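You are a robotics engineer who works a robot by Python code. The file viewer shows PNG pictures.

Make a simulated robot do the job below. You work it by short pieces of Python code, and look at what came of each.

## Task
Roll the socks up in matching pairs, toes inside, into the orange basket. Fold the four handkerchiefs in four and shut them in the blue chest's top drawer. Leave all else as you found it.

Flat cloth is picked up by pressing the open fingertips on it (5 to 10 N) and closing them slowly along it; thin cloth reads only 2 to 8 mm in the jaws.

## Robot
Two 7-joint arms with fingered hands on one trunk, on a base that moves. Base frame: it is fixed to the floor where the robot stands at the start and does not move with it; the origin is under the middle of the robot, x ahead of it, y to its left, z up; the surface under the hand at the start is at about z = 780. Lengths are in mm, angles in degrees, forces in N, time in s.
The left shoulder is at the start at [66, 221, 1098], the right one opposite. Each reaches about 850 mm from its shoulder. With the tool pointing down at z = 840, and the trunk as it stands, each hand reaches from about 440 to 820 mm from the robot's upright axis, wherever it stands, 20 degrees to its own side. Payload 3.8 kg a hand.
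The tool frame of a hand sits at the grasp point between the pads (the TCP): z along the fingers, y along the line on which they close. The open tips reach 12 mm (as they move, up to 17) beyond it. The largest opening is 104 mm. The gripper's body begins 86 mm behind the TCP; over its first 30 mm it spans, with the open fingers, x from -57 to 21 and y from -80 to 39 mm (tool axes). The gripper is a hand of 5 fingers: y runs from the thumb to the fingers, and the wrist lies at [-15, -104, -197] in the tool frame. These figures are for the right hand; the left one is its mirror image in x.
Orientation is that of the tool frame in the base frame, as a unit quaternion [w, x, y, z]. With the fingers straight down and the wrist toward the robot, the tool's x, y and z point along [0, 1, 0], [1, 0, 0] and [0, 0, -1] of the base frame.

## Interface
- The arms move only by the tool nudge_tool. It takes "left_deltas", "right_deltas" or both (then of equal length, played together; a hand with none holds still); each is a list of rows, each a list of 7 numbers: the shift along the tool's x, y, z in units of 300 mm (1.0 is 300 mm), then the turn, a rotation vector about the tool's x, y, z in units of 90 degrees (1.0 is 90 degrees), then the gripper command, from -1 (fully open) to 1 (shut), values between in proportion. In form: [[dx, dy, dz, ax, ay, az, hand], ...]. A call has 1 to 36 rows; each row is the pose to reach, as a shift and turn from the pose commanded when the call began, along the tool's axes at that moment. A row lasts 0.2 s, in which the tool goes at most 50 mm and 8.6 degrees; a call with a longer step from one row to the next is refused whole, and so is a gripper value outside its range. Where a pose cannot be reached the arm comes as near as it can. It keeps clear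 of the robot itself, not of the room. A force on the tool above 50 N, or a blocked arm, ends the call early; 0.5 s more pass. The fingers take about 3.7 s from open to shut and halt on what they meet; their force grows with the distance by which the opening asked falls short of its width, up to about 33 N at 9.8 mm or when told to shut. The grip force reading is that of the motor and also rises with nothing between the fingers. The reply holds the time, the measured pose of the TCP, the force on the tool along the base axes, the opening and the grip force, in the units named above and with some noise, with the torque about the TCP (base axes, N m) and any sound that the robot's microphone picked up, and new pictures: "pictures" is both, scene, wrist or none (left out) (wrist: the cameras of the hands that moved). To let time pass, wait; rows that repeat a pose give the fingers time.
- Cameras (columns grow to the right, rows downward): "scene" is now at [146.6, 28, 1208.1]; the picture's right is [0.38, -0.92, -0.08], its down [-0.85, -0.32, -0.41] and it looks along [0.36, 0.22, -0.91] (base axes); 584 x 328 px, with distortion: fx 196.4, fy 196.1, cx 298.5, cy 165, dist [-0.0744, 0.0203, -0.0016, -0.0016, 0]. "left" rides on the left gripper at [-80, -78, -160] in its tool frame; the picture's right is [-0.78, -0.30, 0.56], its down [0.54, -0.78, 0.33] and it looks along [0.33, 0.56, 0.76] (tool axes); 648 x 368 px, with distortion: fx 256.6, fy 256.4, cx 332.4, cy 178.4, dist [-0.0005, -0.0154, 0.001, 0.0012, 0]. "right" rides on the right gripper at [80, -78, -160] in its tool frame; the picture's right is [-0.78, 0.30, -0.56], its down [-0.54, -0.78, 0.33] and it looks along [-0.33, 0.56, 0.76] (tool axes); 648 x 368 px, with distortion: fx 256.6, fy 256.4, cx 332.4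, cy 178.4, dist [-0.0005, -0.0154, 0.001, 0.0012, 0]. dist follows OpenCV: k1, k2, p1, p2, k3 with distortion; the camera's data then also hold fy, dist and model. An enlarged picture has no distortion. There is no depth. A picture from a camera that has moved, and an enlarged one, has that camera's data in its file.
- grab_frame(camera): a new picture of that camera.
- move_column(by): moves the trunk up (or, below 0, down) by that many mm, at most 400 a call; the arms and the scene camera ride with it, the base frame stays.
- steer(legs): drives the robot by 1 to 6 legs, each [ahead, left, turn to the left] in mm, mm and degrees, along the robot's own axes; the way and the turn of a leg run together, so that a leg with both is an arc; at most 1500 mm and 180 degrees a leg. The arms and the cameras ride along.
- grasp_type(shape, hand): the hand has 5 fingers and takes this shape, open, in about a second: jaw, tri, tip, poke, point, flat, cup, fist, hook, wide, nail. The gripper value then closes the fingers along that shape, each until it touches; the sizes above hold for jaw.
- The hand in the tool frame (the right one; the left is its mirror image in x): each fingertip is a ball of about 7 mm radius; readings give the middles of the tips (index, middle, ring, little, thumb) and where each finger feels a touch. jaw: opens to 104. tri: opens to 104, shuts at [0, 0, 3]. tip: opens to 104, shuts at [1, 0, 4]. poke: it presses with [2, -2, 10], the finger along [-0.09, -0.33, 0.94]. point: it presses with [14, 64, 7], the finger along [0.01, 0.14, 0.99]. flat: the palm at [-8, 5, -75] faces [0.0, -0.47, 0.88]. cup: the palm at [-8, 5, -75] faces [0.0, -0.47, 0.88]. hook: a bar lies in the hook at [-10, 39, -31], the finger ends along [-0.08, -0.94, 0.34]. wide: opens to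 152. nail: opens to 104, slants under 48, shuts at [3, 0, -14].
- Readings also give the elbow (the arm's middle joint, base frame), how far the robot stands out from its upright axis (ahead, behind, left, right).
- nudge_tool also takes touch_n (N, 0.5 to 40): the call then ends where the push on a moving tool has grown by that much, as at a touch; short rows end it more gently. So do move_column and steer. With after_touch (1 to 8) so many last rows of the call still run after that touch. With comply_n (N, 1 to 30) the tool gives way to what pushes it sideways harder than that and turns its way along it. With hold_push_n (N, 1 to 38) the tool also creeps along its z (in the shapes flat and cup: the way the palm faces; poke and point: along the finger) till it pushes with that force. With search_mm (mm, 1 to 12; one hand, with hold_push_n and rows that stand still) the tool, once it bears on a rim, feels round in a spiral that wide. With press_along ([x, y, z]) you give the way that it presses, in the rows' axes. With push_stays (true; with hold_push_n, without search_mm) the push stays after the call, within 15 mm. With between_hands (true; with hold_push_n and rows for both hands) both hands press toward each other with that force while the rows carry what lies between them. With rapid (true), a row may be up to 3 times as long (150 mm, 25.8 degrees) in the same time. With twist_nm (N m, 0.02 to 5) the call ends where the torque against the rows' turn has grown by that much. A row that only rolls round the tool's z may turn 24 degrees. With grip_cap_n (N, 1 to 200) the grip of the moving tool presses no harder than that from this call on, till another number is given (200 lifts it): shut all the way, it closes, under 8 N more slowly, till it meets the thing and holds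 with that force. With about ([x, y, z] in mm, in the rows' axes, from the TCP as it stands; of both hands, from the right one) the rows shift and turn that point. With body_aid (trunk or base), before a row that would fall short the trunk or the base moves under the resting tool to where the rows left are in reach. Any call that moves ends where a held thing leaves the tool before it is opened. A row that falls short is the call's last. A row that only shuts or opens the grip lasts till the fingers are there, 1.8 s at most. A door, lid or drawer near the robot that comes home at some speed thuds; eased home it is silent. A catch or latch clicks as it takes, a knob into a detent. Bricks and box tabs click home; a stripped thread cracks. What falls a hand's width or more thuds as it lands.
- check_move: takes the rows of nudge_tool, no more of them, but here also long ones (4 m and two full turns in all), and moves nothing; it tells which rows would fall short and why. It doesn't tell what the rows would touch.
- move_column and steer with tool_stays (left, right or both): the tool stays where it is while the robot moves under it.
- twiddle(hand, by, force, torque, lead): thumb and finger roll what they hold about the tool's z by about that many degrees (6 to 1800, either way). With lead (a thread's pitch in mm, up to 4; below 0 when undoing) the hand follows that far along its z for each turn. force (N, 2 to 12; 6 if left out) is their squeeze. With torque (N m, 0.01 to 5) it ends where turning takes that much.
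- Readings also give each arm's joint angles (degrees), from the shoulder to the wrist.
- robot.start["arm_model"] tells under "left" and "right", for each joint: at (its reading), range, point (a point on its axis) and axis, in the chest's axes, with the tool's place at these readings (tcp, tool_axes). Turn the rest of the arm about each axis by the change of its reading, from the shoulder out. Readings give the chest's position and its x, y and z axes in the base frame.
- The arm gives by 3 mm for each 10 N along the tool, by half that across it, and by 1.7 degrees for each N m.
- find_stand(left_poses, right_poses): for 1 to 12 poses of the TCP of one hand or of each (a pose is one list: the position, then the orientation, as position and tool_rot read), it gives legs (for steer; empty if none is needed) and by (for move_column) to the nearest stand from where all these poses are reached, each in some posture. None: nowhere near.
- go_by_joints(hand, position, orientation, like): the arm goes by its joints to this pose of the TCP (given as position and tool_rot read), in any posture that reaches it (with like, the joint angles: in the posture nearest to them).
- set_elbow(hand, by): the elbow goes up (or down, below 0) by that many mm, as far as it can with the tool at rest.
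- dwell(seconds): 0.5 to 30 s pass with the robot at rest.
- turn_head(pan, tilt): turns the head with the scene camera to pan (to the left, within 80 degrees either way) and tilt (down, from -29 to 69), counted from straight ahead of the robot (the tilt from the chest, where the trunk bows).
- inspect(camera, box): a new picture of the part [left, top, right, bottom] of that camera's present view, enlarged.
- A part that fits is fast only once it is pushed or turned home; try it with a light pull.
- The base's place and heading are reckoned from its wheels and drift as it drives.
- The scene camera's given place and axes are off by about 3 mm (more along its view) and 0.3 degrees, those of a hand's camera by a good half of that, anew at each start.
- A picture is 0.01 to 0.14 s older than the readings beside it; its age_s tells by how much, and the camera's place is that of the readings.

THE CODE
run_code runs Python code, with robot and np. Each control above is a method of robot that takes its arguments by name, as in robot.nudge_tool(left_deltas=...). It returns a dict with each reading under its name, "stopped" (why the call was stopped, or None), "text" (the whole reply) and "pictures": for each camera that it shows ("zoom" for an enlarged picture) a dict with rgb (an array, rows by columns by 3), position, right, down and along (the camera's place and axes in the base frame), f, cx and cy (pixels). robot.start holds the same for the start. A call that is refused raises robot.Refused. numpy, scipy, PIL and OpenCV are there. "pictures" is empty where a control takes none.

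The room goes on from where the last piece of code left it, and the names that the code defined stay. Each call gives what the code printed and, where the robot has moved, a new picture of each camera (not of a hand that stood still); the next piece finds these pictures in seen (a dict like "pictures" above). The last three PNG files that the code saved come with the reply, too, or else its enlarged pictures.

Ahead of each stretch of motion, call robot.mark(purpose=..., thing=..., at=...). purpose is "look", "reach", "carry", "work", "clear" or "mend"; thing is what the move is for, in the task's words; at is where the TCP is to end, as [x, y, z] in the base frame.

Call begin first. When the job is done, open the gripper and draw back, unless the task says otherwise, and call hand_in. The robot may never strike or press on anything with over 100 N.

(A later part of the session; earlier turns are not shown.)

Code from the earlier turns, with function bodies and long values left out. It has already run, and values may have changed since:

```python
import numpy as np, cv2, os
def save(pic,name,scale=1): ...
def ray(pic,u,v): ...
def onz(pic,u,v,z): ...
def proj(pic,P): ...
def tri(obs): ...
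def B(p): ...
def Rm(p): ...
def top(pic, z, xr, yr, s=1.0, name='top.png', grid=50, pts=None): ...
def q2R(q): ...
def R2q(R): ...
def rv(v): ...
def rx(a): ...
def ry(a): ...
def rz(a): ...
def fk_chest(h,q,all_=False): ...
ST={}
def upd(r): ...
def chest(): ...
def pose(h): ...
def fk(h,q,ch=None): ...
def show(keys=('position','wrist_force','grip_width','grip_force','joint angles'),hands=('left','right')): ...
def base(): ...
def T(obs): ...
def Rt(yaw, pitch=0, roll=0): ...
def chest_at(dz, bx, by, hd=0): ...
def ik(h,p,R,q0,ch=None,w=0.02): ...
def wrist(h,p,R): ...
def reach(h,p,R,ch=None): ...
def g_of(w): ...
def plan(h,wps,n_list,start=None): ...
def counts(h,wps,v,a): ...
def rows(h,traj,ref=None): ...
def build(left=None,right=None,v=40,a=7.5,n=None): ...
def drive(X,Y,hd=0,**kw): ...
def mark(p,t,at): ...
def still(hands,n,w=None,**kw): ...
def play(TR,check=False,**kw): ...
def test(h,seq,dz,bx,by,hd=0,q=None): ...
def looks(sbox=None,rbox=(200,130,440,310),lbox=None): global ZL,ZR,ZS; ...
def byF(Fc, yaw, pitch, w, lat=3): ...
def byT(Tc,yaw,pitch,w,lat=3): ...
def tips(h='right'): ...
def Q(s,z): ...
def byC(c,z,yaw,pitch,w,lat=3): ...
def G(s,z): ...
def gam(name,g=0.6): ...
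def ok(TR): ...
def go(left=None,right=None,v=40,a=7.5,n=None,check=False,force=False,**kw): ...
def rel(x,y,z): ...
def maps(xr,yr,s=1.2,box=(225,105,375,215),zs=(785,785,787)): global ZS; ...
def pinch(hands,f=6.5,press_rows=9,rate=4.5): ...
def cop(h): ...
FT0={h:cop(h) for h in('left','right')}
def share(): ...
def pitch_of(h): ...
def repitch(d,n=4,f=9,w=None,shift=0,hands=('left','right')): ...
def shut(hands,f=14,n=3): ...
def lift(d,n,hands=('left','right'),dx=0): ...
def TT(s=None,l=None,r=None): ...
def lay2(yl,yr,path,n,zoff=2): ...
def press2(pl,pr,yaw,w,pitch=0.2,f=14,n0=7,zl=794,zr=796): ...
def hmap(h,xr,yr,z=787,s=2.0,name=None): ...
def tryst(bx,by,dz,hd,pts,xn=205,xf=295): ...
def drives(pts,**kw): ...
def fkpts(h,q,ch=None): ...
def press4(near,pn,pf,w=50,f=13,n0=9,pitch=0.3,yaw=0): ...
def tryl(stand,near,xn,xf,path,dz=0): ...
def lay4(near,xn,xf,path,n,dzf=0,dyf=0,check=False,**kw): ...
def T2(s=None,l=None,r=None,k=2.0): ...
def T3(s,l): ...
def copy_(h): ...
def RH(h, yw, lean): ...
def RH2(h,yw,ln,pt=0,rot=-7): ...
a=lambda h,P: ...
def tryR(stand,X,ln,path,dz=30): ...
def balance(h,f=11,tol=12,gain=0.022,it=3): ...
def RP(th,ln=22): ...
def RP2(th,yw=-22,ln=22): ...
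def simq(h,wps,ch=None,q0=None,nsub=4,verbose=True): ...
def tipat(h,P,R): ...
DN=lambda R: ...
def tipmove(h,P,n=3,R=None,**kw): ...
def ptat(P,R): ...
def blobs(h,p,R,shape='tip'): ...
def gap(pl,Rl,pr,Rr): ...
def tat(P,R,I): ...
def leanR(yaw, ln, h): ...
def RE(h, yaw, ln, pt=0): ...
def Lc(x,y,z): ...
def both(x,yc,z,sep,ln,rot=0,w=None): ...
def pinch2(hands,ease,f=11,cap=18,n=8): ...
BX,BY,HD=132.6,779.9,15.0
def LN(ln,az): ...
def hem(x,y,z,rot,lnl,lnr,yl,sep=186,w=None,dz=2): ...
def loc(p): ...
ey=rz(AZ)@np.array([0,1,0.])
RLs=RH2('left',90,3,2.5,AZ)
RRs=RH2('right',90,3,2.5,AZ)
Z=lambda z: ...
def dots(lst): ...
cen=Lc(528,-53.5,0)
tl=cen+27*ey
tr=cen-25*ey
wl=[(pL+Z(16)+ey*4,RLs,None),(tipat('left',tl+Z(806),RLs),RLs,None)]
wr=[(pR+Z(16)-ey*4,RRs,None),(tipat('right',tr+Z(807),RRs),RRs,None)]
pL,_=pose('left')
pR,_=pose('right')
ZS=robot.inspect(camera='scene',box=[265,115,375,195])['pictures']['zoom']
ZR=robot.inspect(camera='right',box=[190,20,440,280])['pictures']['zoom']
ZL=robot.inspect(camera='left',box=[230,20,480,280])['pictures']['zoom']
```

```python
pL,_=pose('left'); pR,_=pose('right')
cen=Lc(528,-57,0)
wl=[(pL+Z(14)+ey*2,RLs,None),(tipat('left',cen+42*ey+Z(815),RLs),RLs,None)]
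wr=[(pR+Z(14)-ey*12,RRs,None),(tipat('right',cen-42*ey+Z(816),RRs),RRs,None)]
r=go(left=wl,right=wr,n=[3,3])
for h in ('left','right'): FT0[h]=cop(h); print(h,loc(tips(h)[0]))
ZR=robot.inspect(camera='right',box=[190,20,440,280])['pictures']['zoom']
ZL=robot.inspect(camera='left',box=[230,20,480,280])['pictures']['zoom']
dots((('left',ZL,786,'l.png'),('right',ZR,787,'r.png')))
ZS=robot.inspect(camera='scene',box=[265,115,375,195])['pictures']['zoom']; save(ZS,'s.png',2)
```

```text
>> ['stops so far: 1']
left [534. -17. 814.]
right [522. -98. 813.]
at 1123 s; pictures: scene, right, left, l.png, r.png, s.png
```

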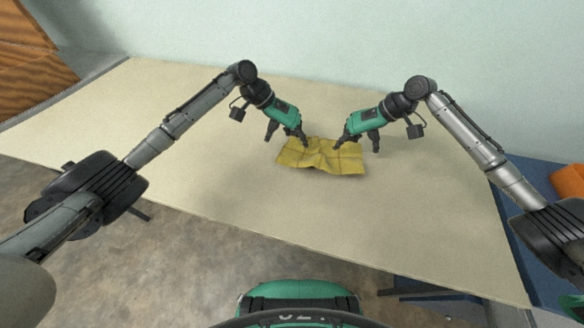

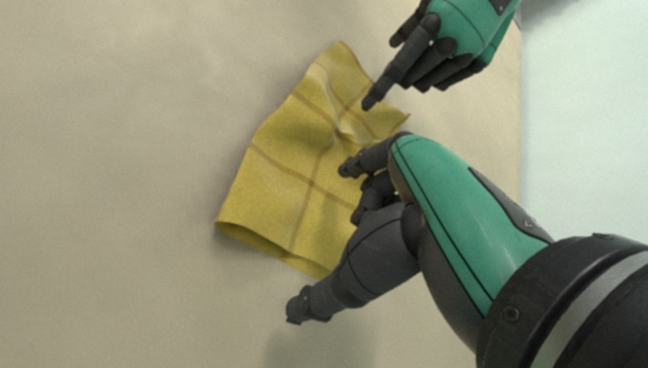

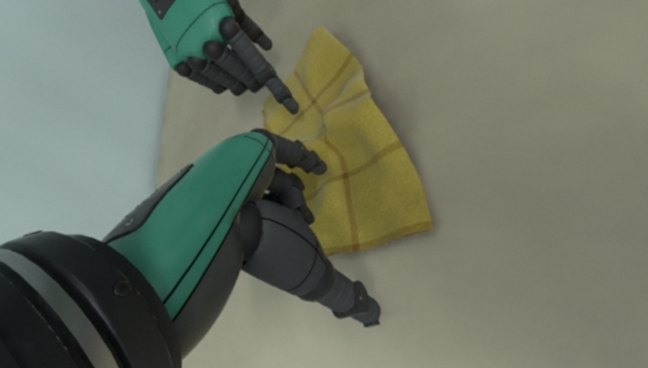

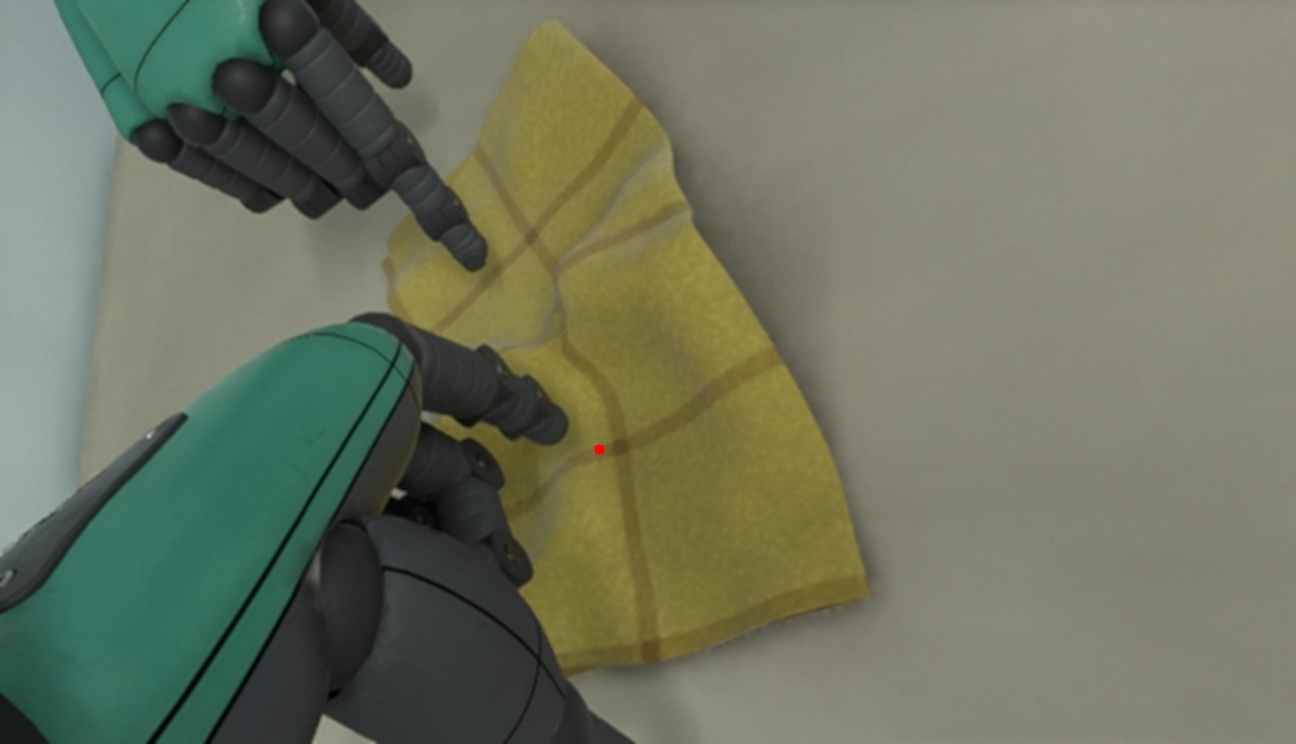

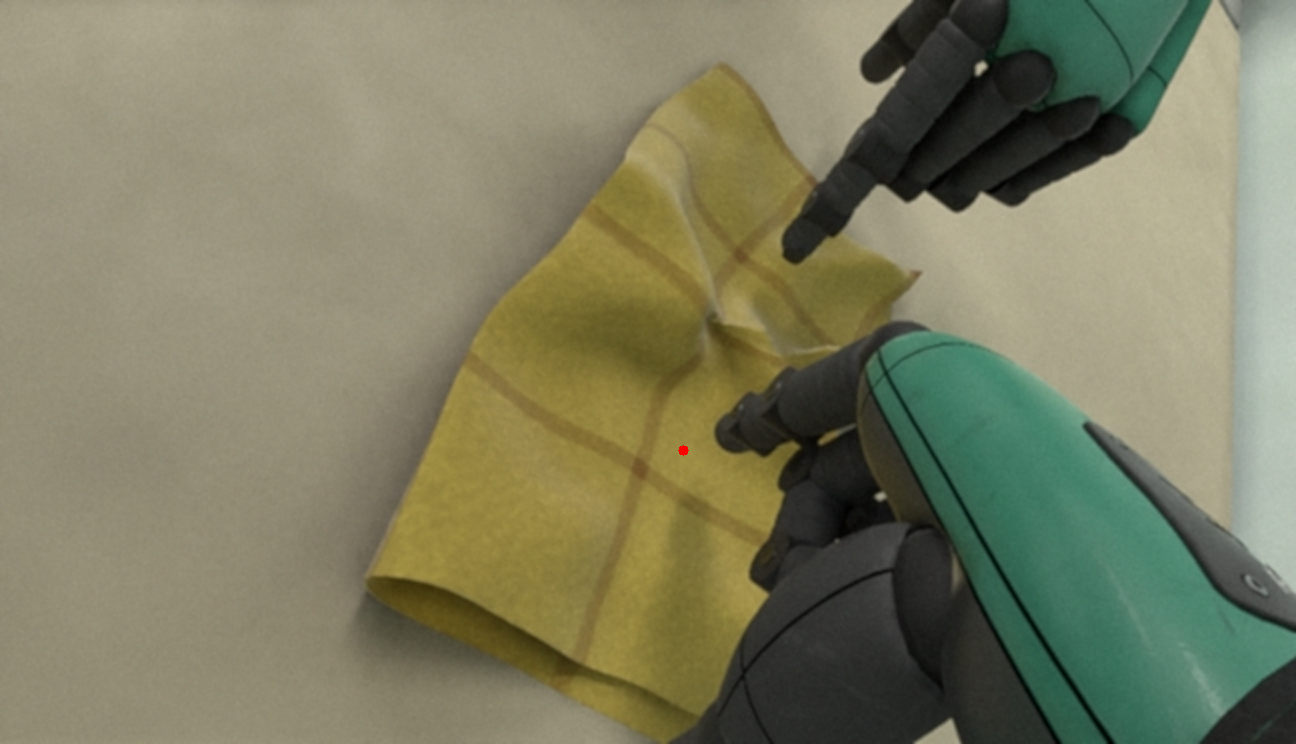

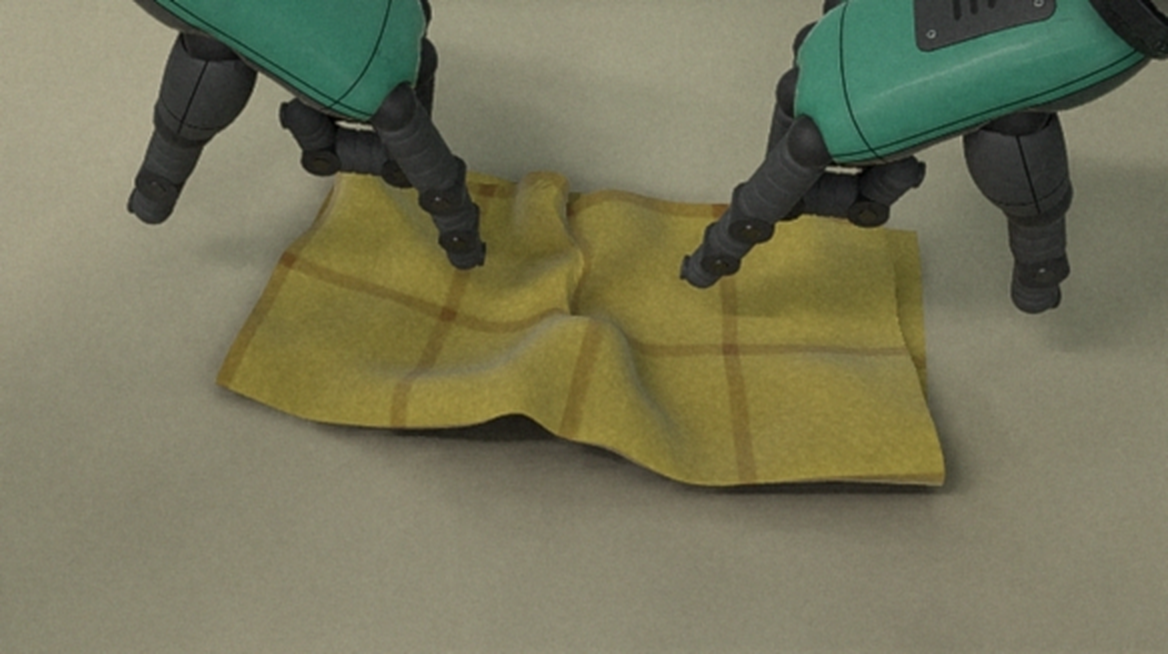

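```python
pL,_=pose('left'); pR,_=pose('right')
r=go(left=[(pL+Z(790.5-tips('left')[0][2])+ey*2,RLs,None)],right=[(pR+Z(790.5-tips('right')[0][2])-ey*2,RRs,None)],n=[3])
r=still(['left','right'],2,hold_push_n=6)
pL,_=pose('left'); pR,_=pose('right')
r=go(left=[(pL+ey*21,RLs,None)],right=[(pR-ey*21,RRs,None)],n=[4],hold_push_n=5)
for h in ('left','right'): print(h,loc(tips(h)[0]),tips(h)[4][2].round(1),np.round(copy_(h),1))
ZS=robot.inspect(camera='scene',box=[250,110,380,200])['pictures']['zoom']; save(ZS,'s.png',2)
ZR=robot.inspect(camera='right',box=[190,20,440,280])['pictures']['zoom']; save(ZR,'r.png',2)
ZL=robot.inspect(camera='left',box=[230,20,480,280])['pictures']['zoom']; save(ZL,'l.png',2)
```

```text
>> ['stops so far: 1']
  >> ['stops so far: 1']
  >> ['stops so far: 1']
left [537.  13. 791.] 797.4 [ 5. 34.]
right [ 520. -119.  791.] 797.1 [ 4.  55.8]
at 1130 s; pictures: scene, right, left, s.png, r.png, l.png
```

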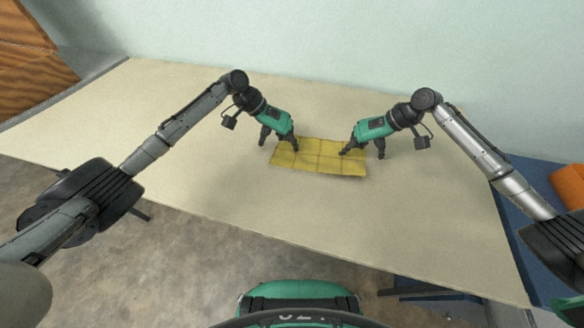

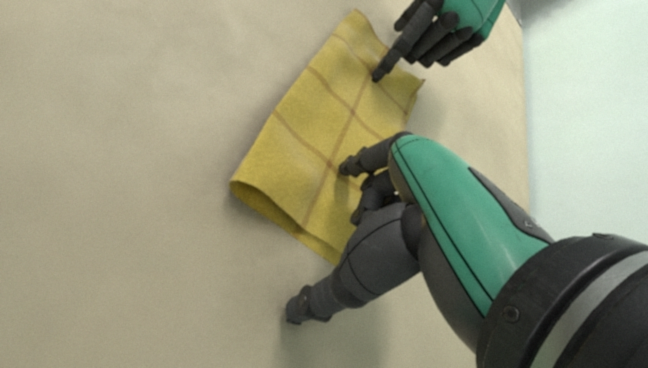

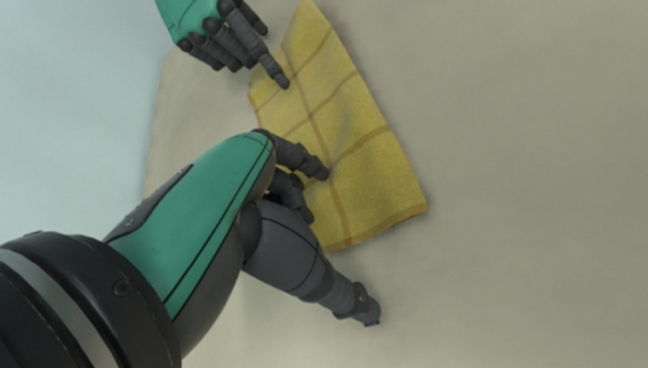

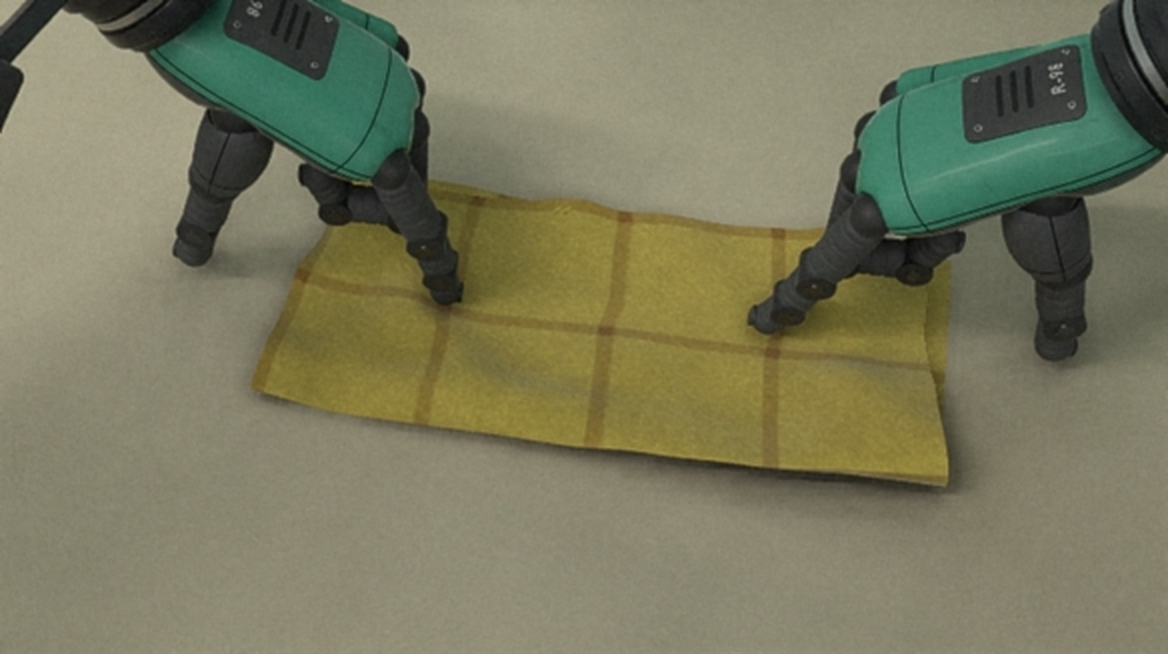

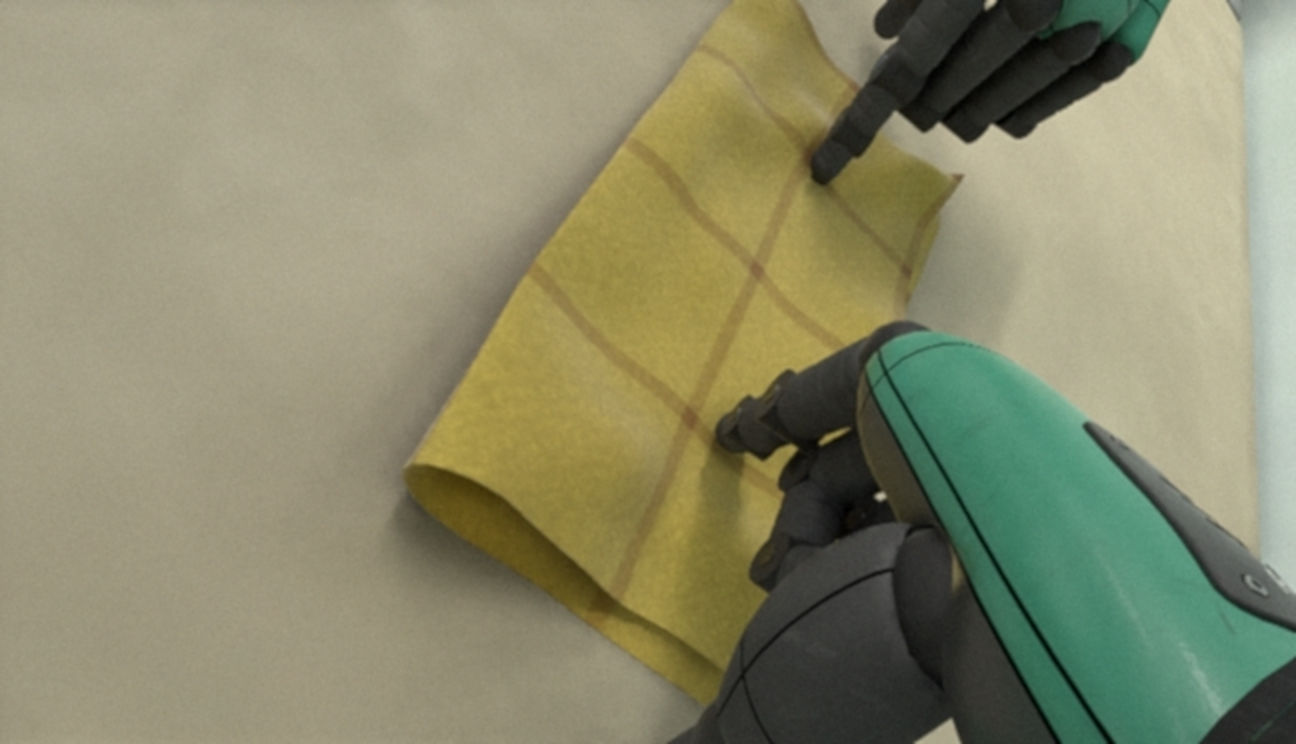

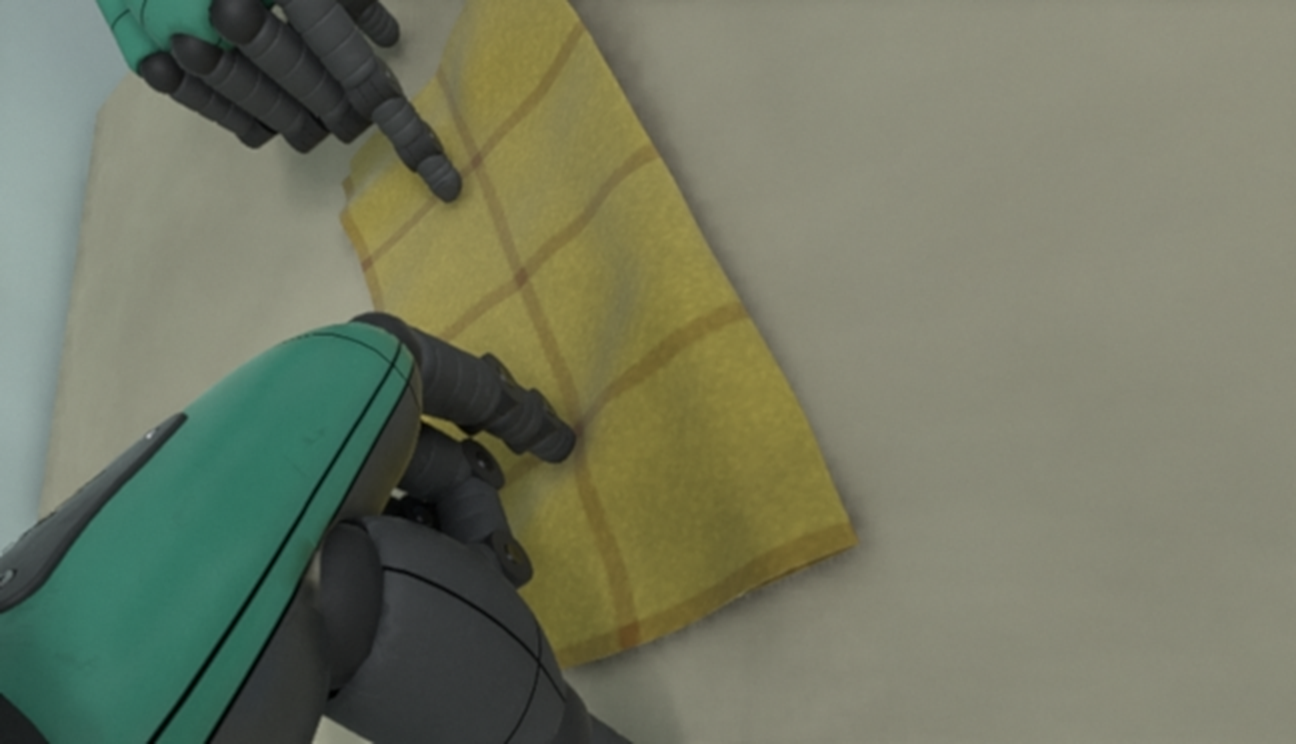

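```python
for nm,(u,v,z) in dict(h2=(619,212,788),c2=(600,328,788),f2=(585,446,798),FR=(950,262,785),fL=(250,388,790),fR=(947,486,795)).items():
    print(nm,loc(Rm(onz(ZS,u/2,v/2,z))))
print('right cam',loc(Rm(onz(ZR,633/2,141/2,802))),loc(Rm(onz(ZR,760/2,265/2,789))))
AZ=HD-8.5; ey=rz(AZ)@np.array([0,1,0.]); ex=rz(AZ)@np.array([1,0,0.])
RRp=RH2('right',90,8,0.2,AZ)
pin=Lc(473,-44,0)
pL,_=pose('left'); pR,_=pose('right')
mark('reach','yellow handkerchief: folded edge at the centre',pin+Z(796))
wl=[(pL+Z(22),RLs,None),(Lc(545,95,850),RLs,70),(Lc(545,100,860),RLs,60)]
wr=[(pR+Z(26),RRs,None),(pin+Z(840)-ey*25,RRp,40),(pin+Z(826),RRp,40)]
r=go(left=wl,right=wr,n=[2,6,4])
ZR=robot.inspect(camera='right',box=[190,100,420,330])['pictures']['zoom']
dots((('right',ZR,792,'r.png'),))
ZS=robot.inspect(camera='scene',box=[250,110,380,200])['pictures']['zoom']; save(ZS,'s.png',2)
print(ST['right_grip_width'],[loc(t) for t in tips('right')[[0,4]]])
```

```text
h2 [586. -67. 788.]
c2 [519. -55. 788.]
f2 [452. -45. 798.]
FR [ 559. -212.  785.]
fL [485.  90. 790.]
fR [ 436. -184.  795.]
right cam [454. -55. 802.] [516. -51. 789.]
  >> ['stops so far: 1']
39.0 [array([477., -20., 818.]), array([469., -74., 820.])]
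at 1133 s; pictures: scene, right, left, r.png, s.png
```

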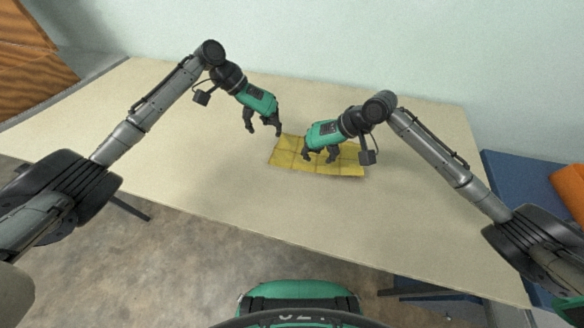

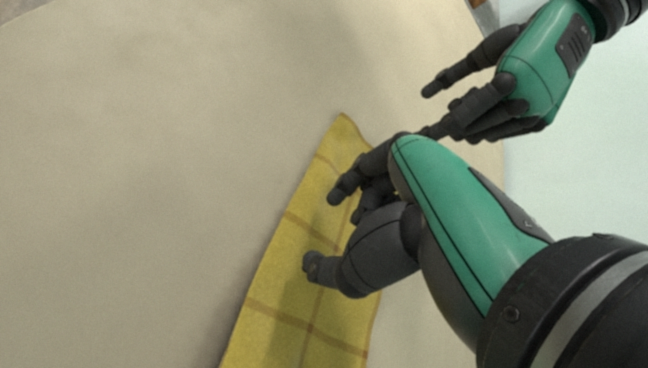

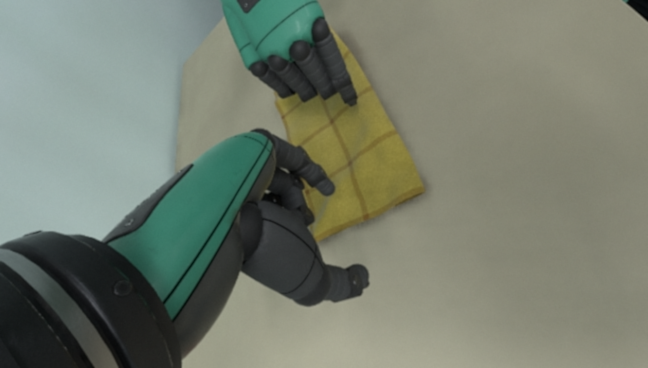

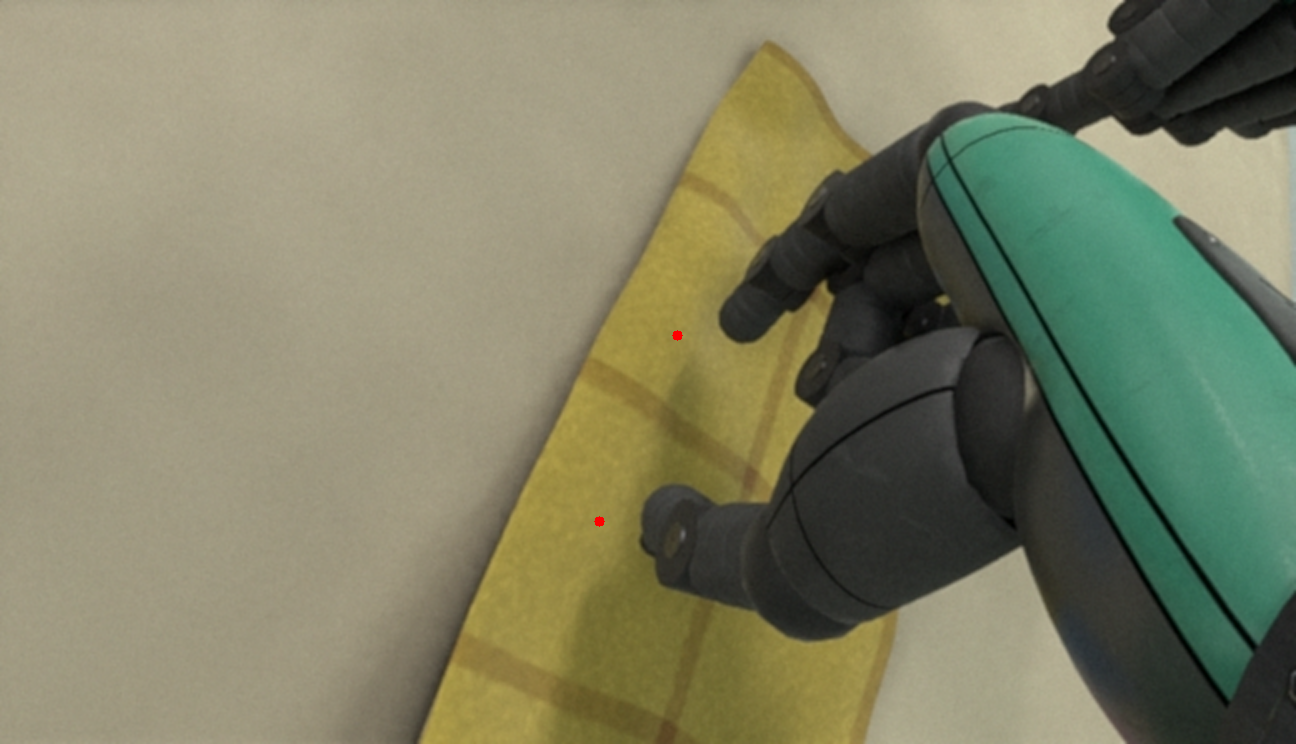

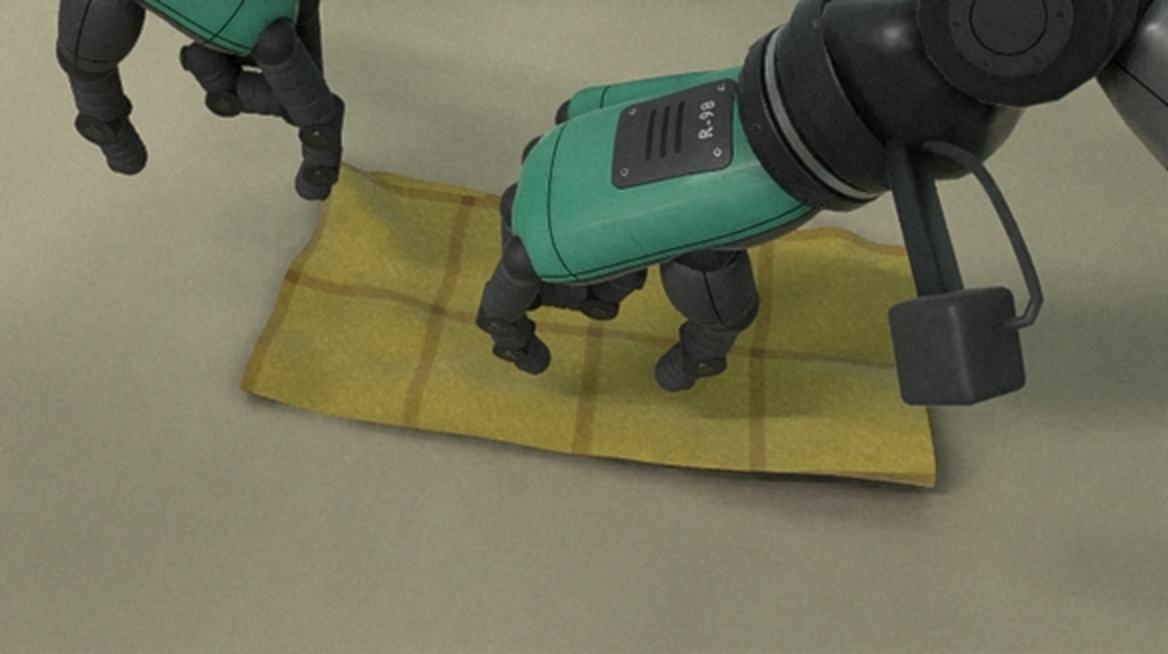

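```python
e_,err=T2(s=(575,452),r=(591,358)); print(loc(e_),err)
print([loc(Rm(onz(ZR,u/2,v/2,z))) for u,v,z in [(591,358,800),(668,400,798),(755,468,790)]],[loc(Rm(onz(ZS,u/2,v/2,z))) for u,v,z in [(573,452,798),(580,400,796),(587,330,788)]])
```

```text
[448. -40. 800.] [1.0, 1.0]
[array([450., -40., 800.]), array([476., -41., 798.]), array([516., -45., 790.])] [array([449., -40., 798.]), array([475., -44., 796.]), array([518., -50., 788.])]
at 1133 s; pictures: none, as the robot has not moved
```

```python
t=tips('right')[[0,4]]; mid=t.mean(0); tgt=Lc(471,-41,0)
p,R=pose('right'); d=tgt-mid; d[2]=0
FT0['right']=cop('right')
r=go(right=[(p+d+Z(812-p[2]),RRp,None),(p+d+Z(796-p[2]),RRp,None)],n=[2,3])
r=still(['right'],4,hold_push_n=12,press_along=DN(RRp))
print(np.round(copy_('right'),1),[loc(t) for t in tips('right')[[0,4]]],ST['right_grip_width'])
ZR=robot.inspect(camera='right',box=[190,100,420,330])['pictures']['zoom']; save(ZR,'r.png',2)
ZS=robot.inspect(camera='scene',box=[250,110,380,200])['pictures']['zoom']; save(ZS,'s.png',2)
```

```text
>> ['right_touch: [[3.3, 29.0, 12.2], -, -, -, -]', 'stops so far: 1']
  >> ['right_touch: [[3.1, 27.8, 11.6], -, -, -, -]', 'stops so far: 1']
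[11.6 -3.9] [array([475., -15., 791.]), array([467., -68., 794.])] 40.5
at 1136 s; pictures: scene, right, r.png, s.png
```

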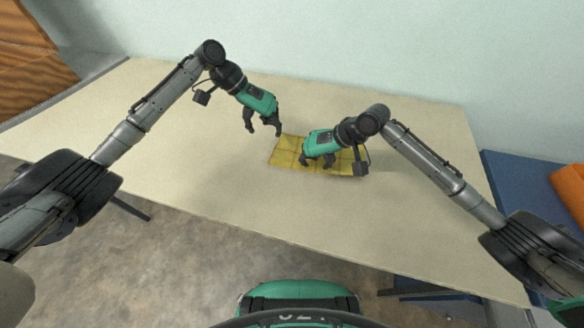

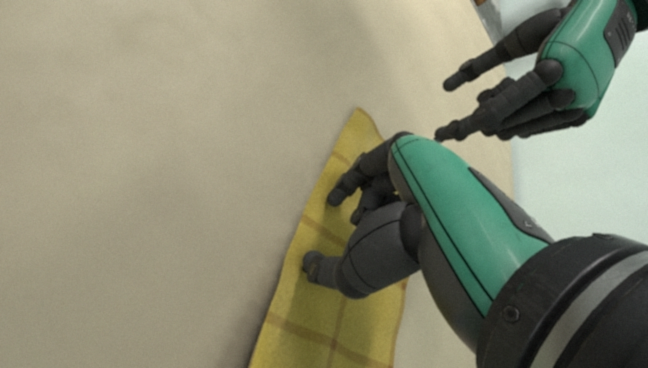

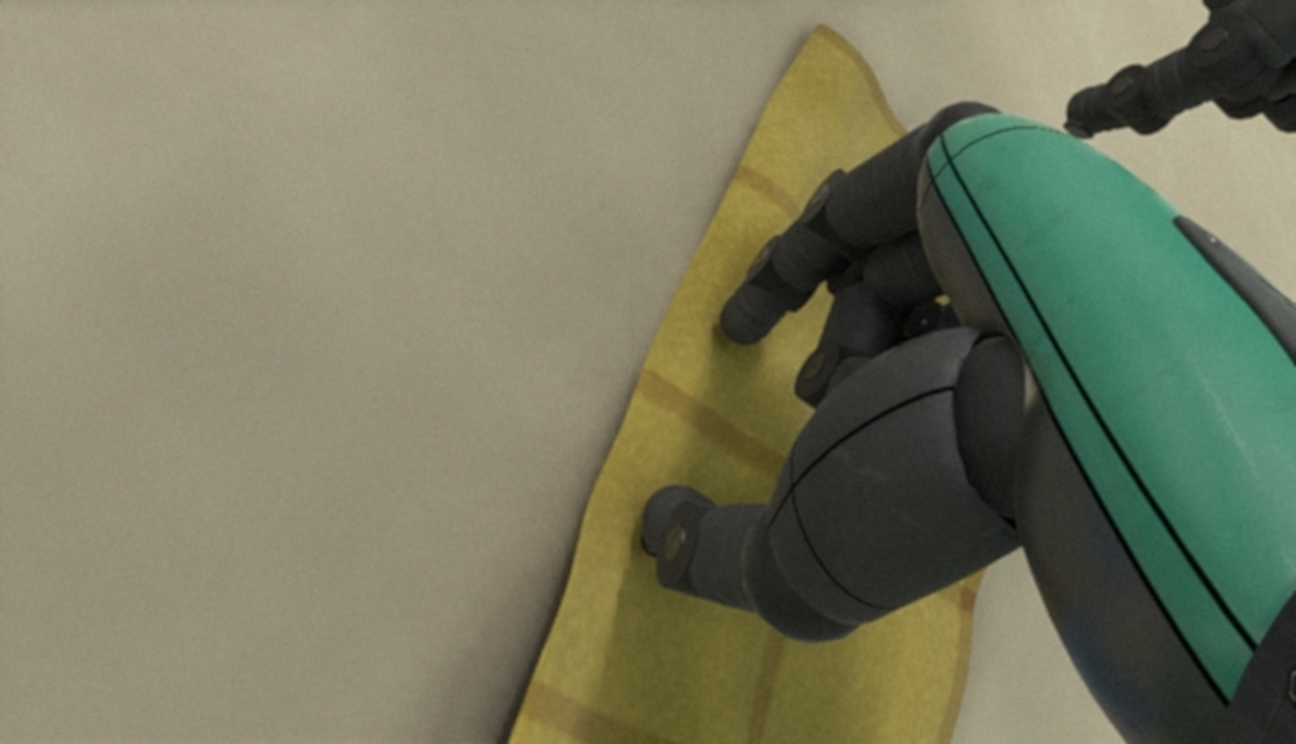

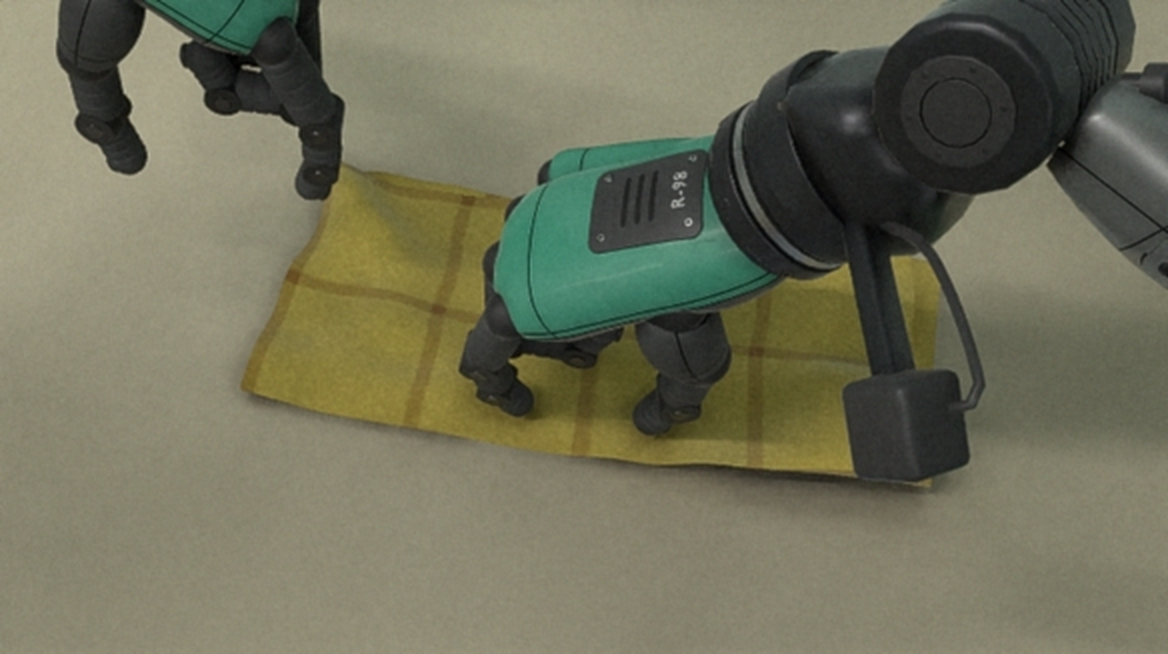

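```python
r=still(['right'],5,w=17,hold_push_n=12,press_along=DN(RRp),grip_cap_n=16)
print(np.round(copy_('right'),1),[loc(t) for t in tips('right')[[0,4]]],ST['right_grip_width'],r['stopped'])
ZR=robot.inspect(camera='right',box=[190,100,420,330])['pictures']['zoom']; save(ZR,'r.png',2)
ZS=robot.inspect(camera='scene',box=[265,125,375,195])['pictures']['zoom']; save(ZS,'s.png',2)
ZL=robot.inspect(camera='left',box=[260,50,460,250])['pictures']['zoom']; save(ZL,'l.png',2)
```

```text
>> ['right_touch: [[2.8, 5.4, 5.9], -, -, -, -]', 'stops so far: 1']
[ 7.8 -5.3] [array([470., -32., 793.]), array([470., -43., 795.])] 15.8 None
at 1139 s; pictures: scene, right, r.png, s.png, l.png
```

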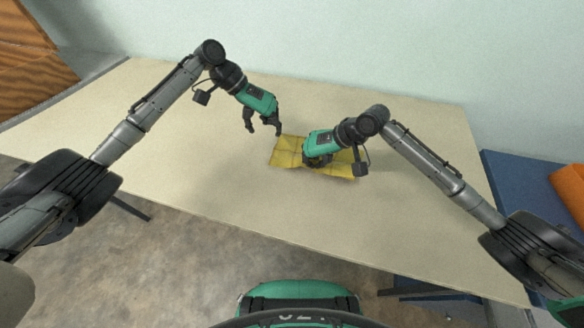

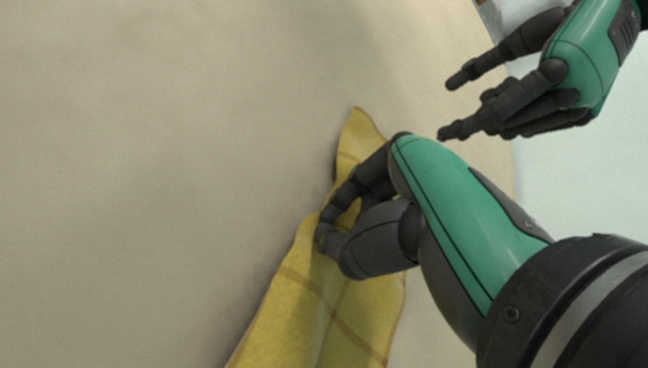

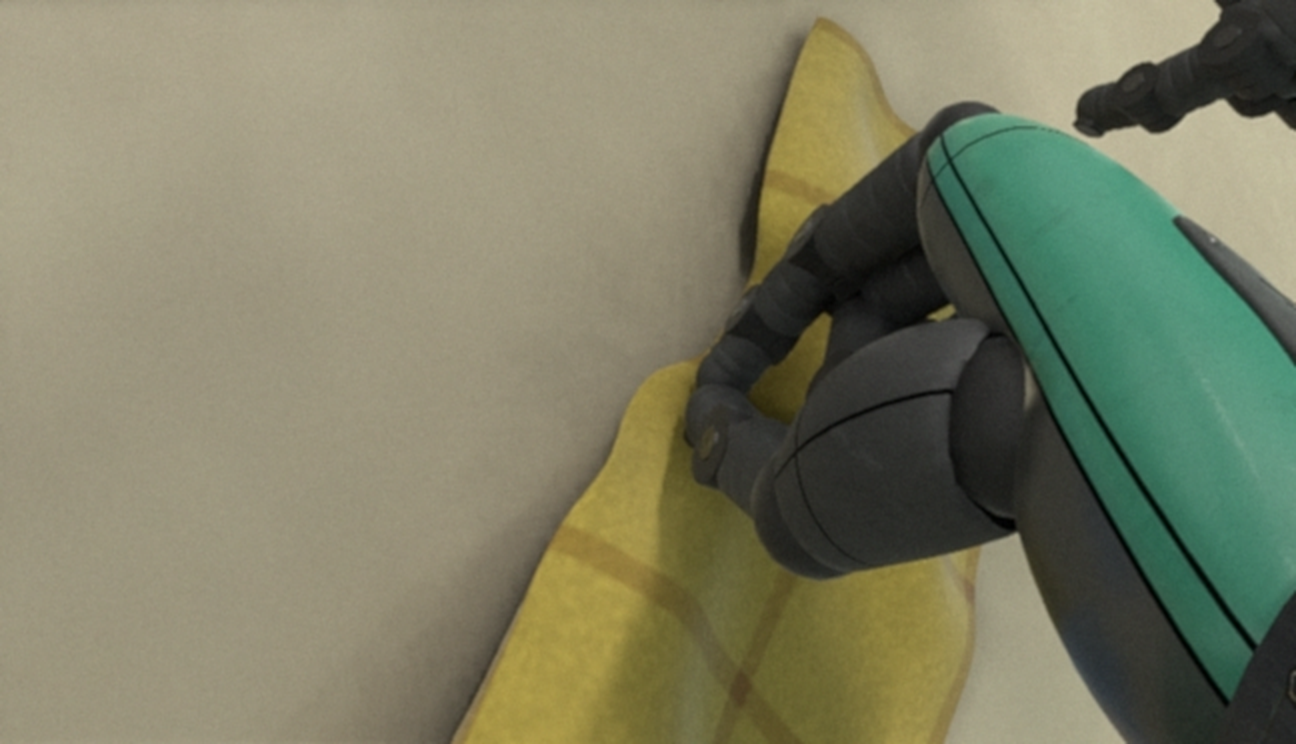

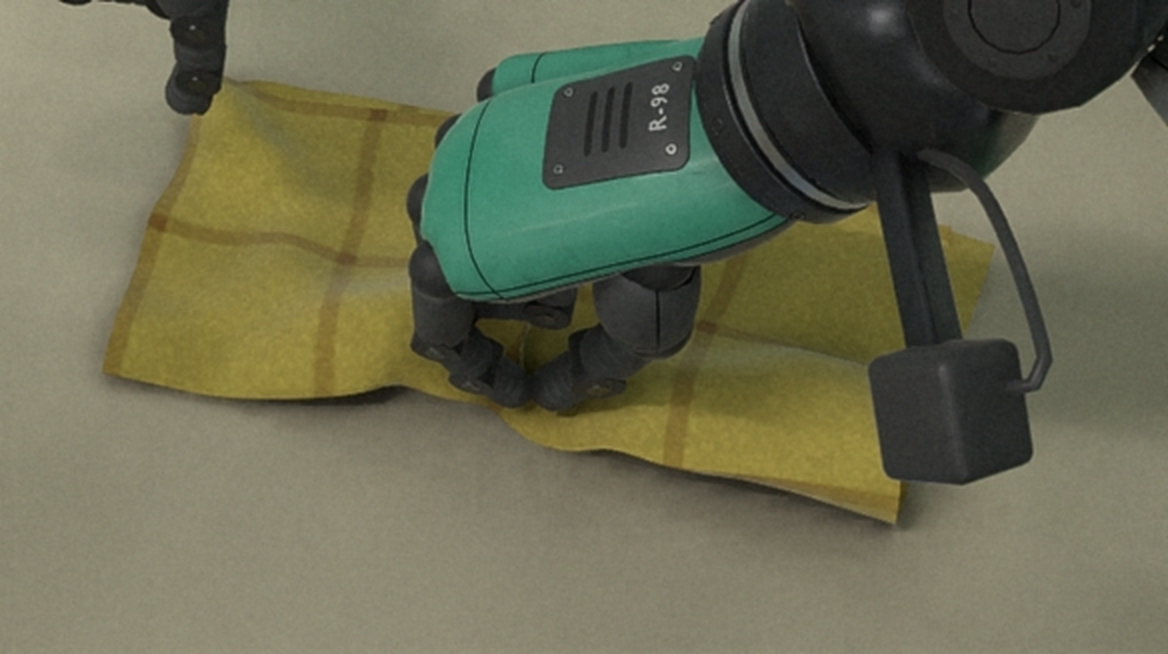

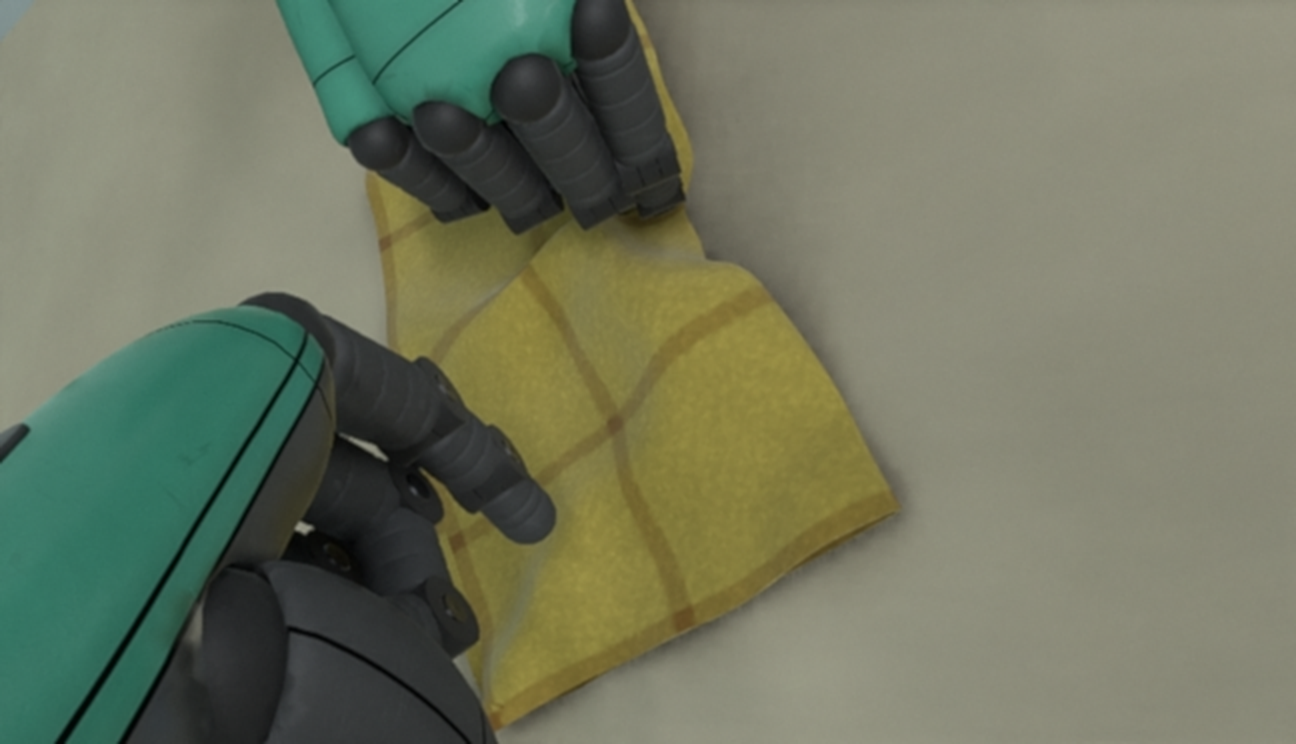

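```python
mark('mend','yellow handkerchief: folded edge at the centre',Lc(462,-42,796))
r=still(['right'],5,w=44,hold_push_n=5,press_along=DN(RRp))
p,R=pose('right')
RRx=Rt(AZ,0)
wr=[(p+Z(24),RRp,44),(Lc(455,-60,842),Rt(AZ+45,0),42),(Lc(452,-42,832),RRx,40)]
wl=[(Lc(548,115,864),RLs,60),(Lc(550,130,868),RLs,60),(Lc(550,140,870),RLs,60)]
simq('right',wr); print([gap(a_[0],a_[1],b_[0],b_[1])[0] for a_,b_ in zip(wl,wr)])
r=go(left=wl,right=wr,n=[2,6,6])
ZR=robot.inspect(camera='right',box=[160,60,460,340])['pictures']['zoom']
dots((('right',ZR,790,'r.png'),))
ZS=robot.inspect(camera='scene',box=[250,110,380,200])['pictures']['zoom']; save(ZS,'s.png',2)
ZL=robot.inspect(camera='left',box=[260,20,480,230])['pictures']['zoom']; save(ZL,'l.png',2)
```

```text
>> ['right_touch: [[3.6, 15.3, 10.3], -, -, -, -]', 'stops so far: 1']
right [597. 862. 819.] err 0.0 0.0 q [ 44.  34. -44. 108.  64. -73. -35.] elbow [438. 481. 935.] wrist [ 597.  758. 1017.]
right [588. 840. 842.] err 0.0 0.0 q [ 35.  34. -37. 123.  37. -81.  16.] elbow [407. 473. 912.] wrist [ 534.  749. 1039.]
right [580. 856. 832.] err 0.0 0.0 q [  34.   18.  -46.  121.   -0. -104.   55.] elbow [391. 550. 879.] wrist [ 478.  830. 1029.]
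[(np.float64(62.0), 10, 9), (np.float64(83.0), 10, 10), (np.float64(109.0), 10, 9)]
  >> ['stops so far: 1']
at 1145 s; pictures: scene, right, left, r.png, s.png, l.png
```

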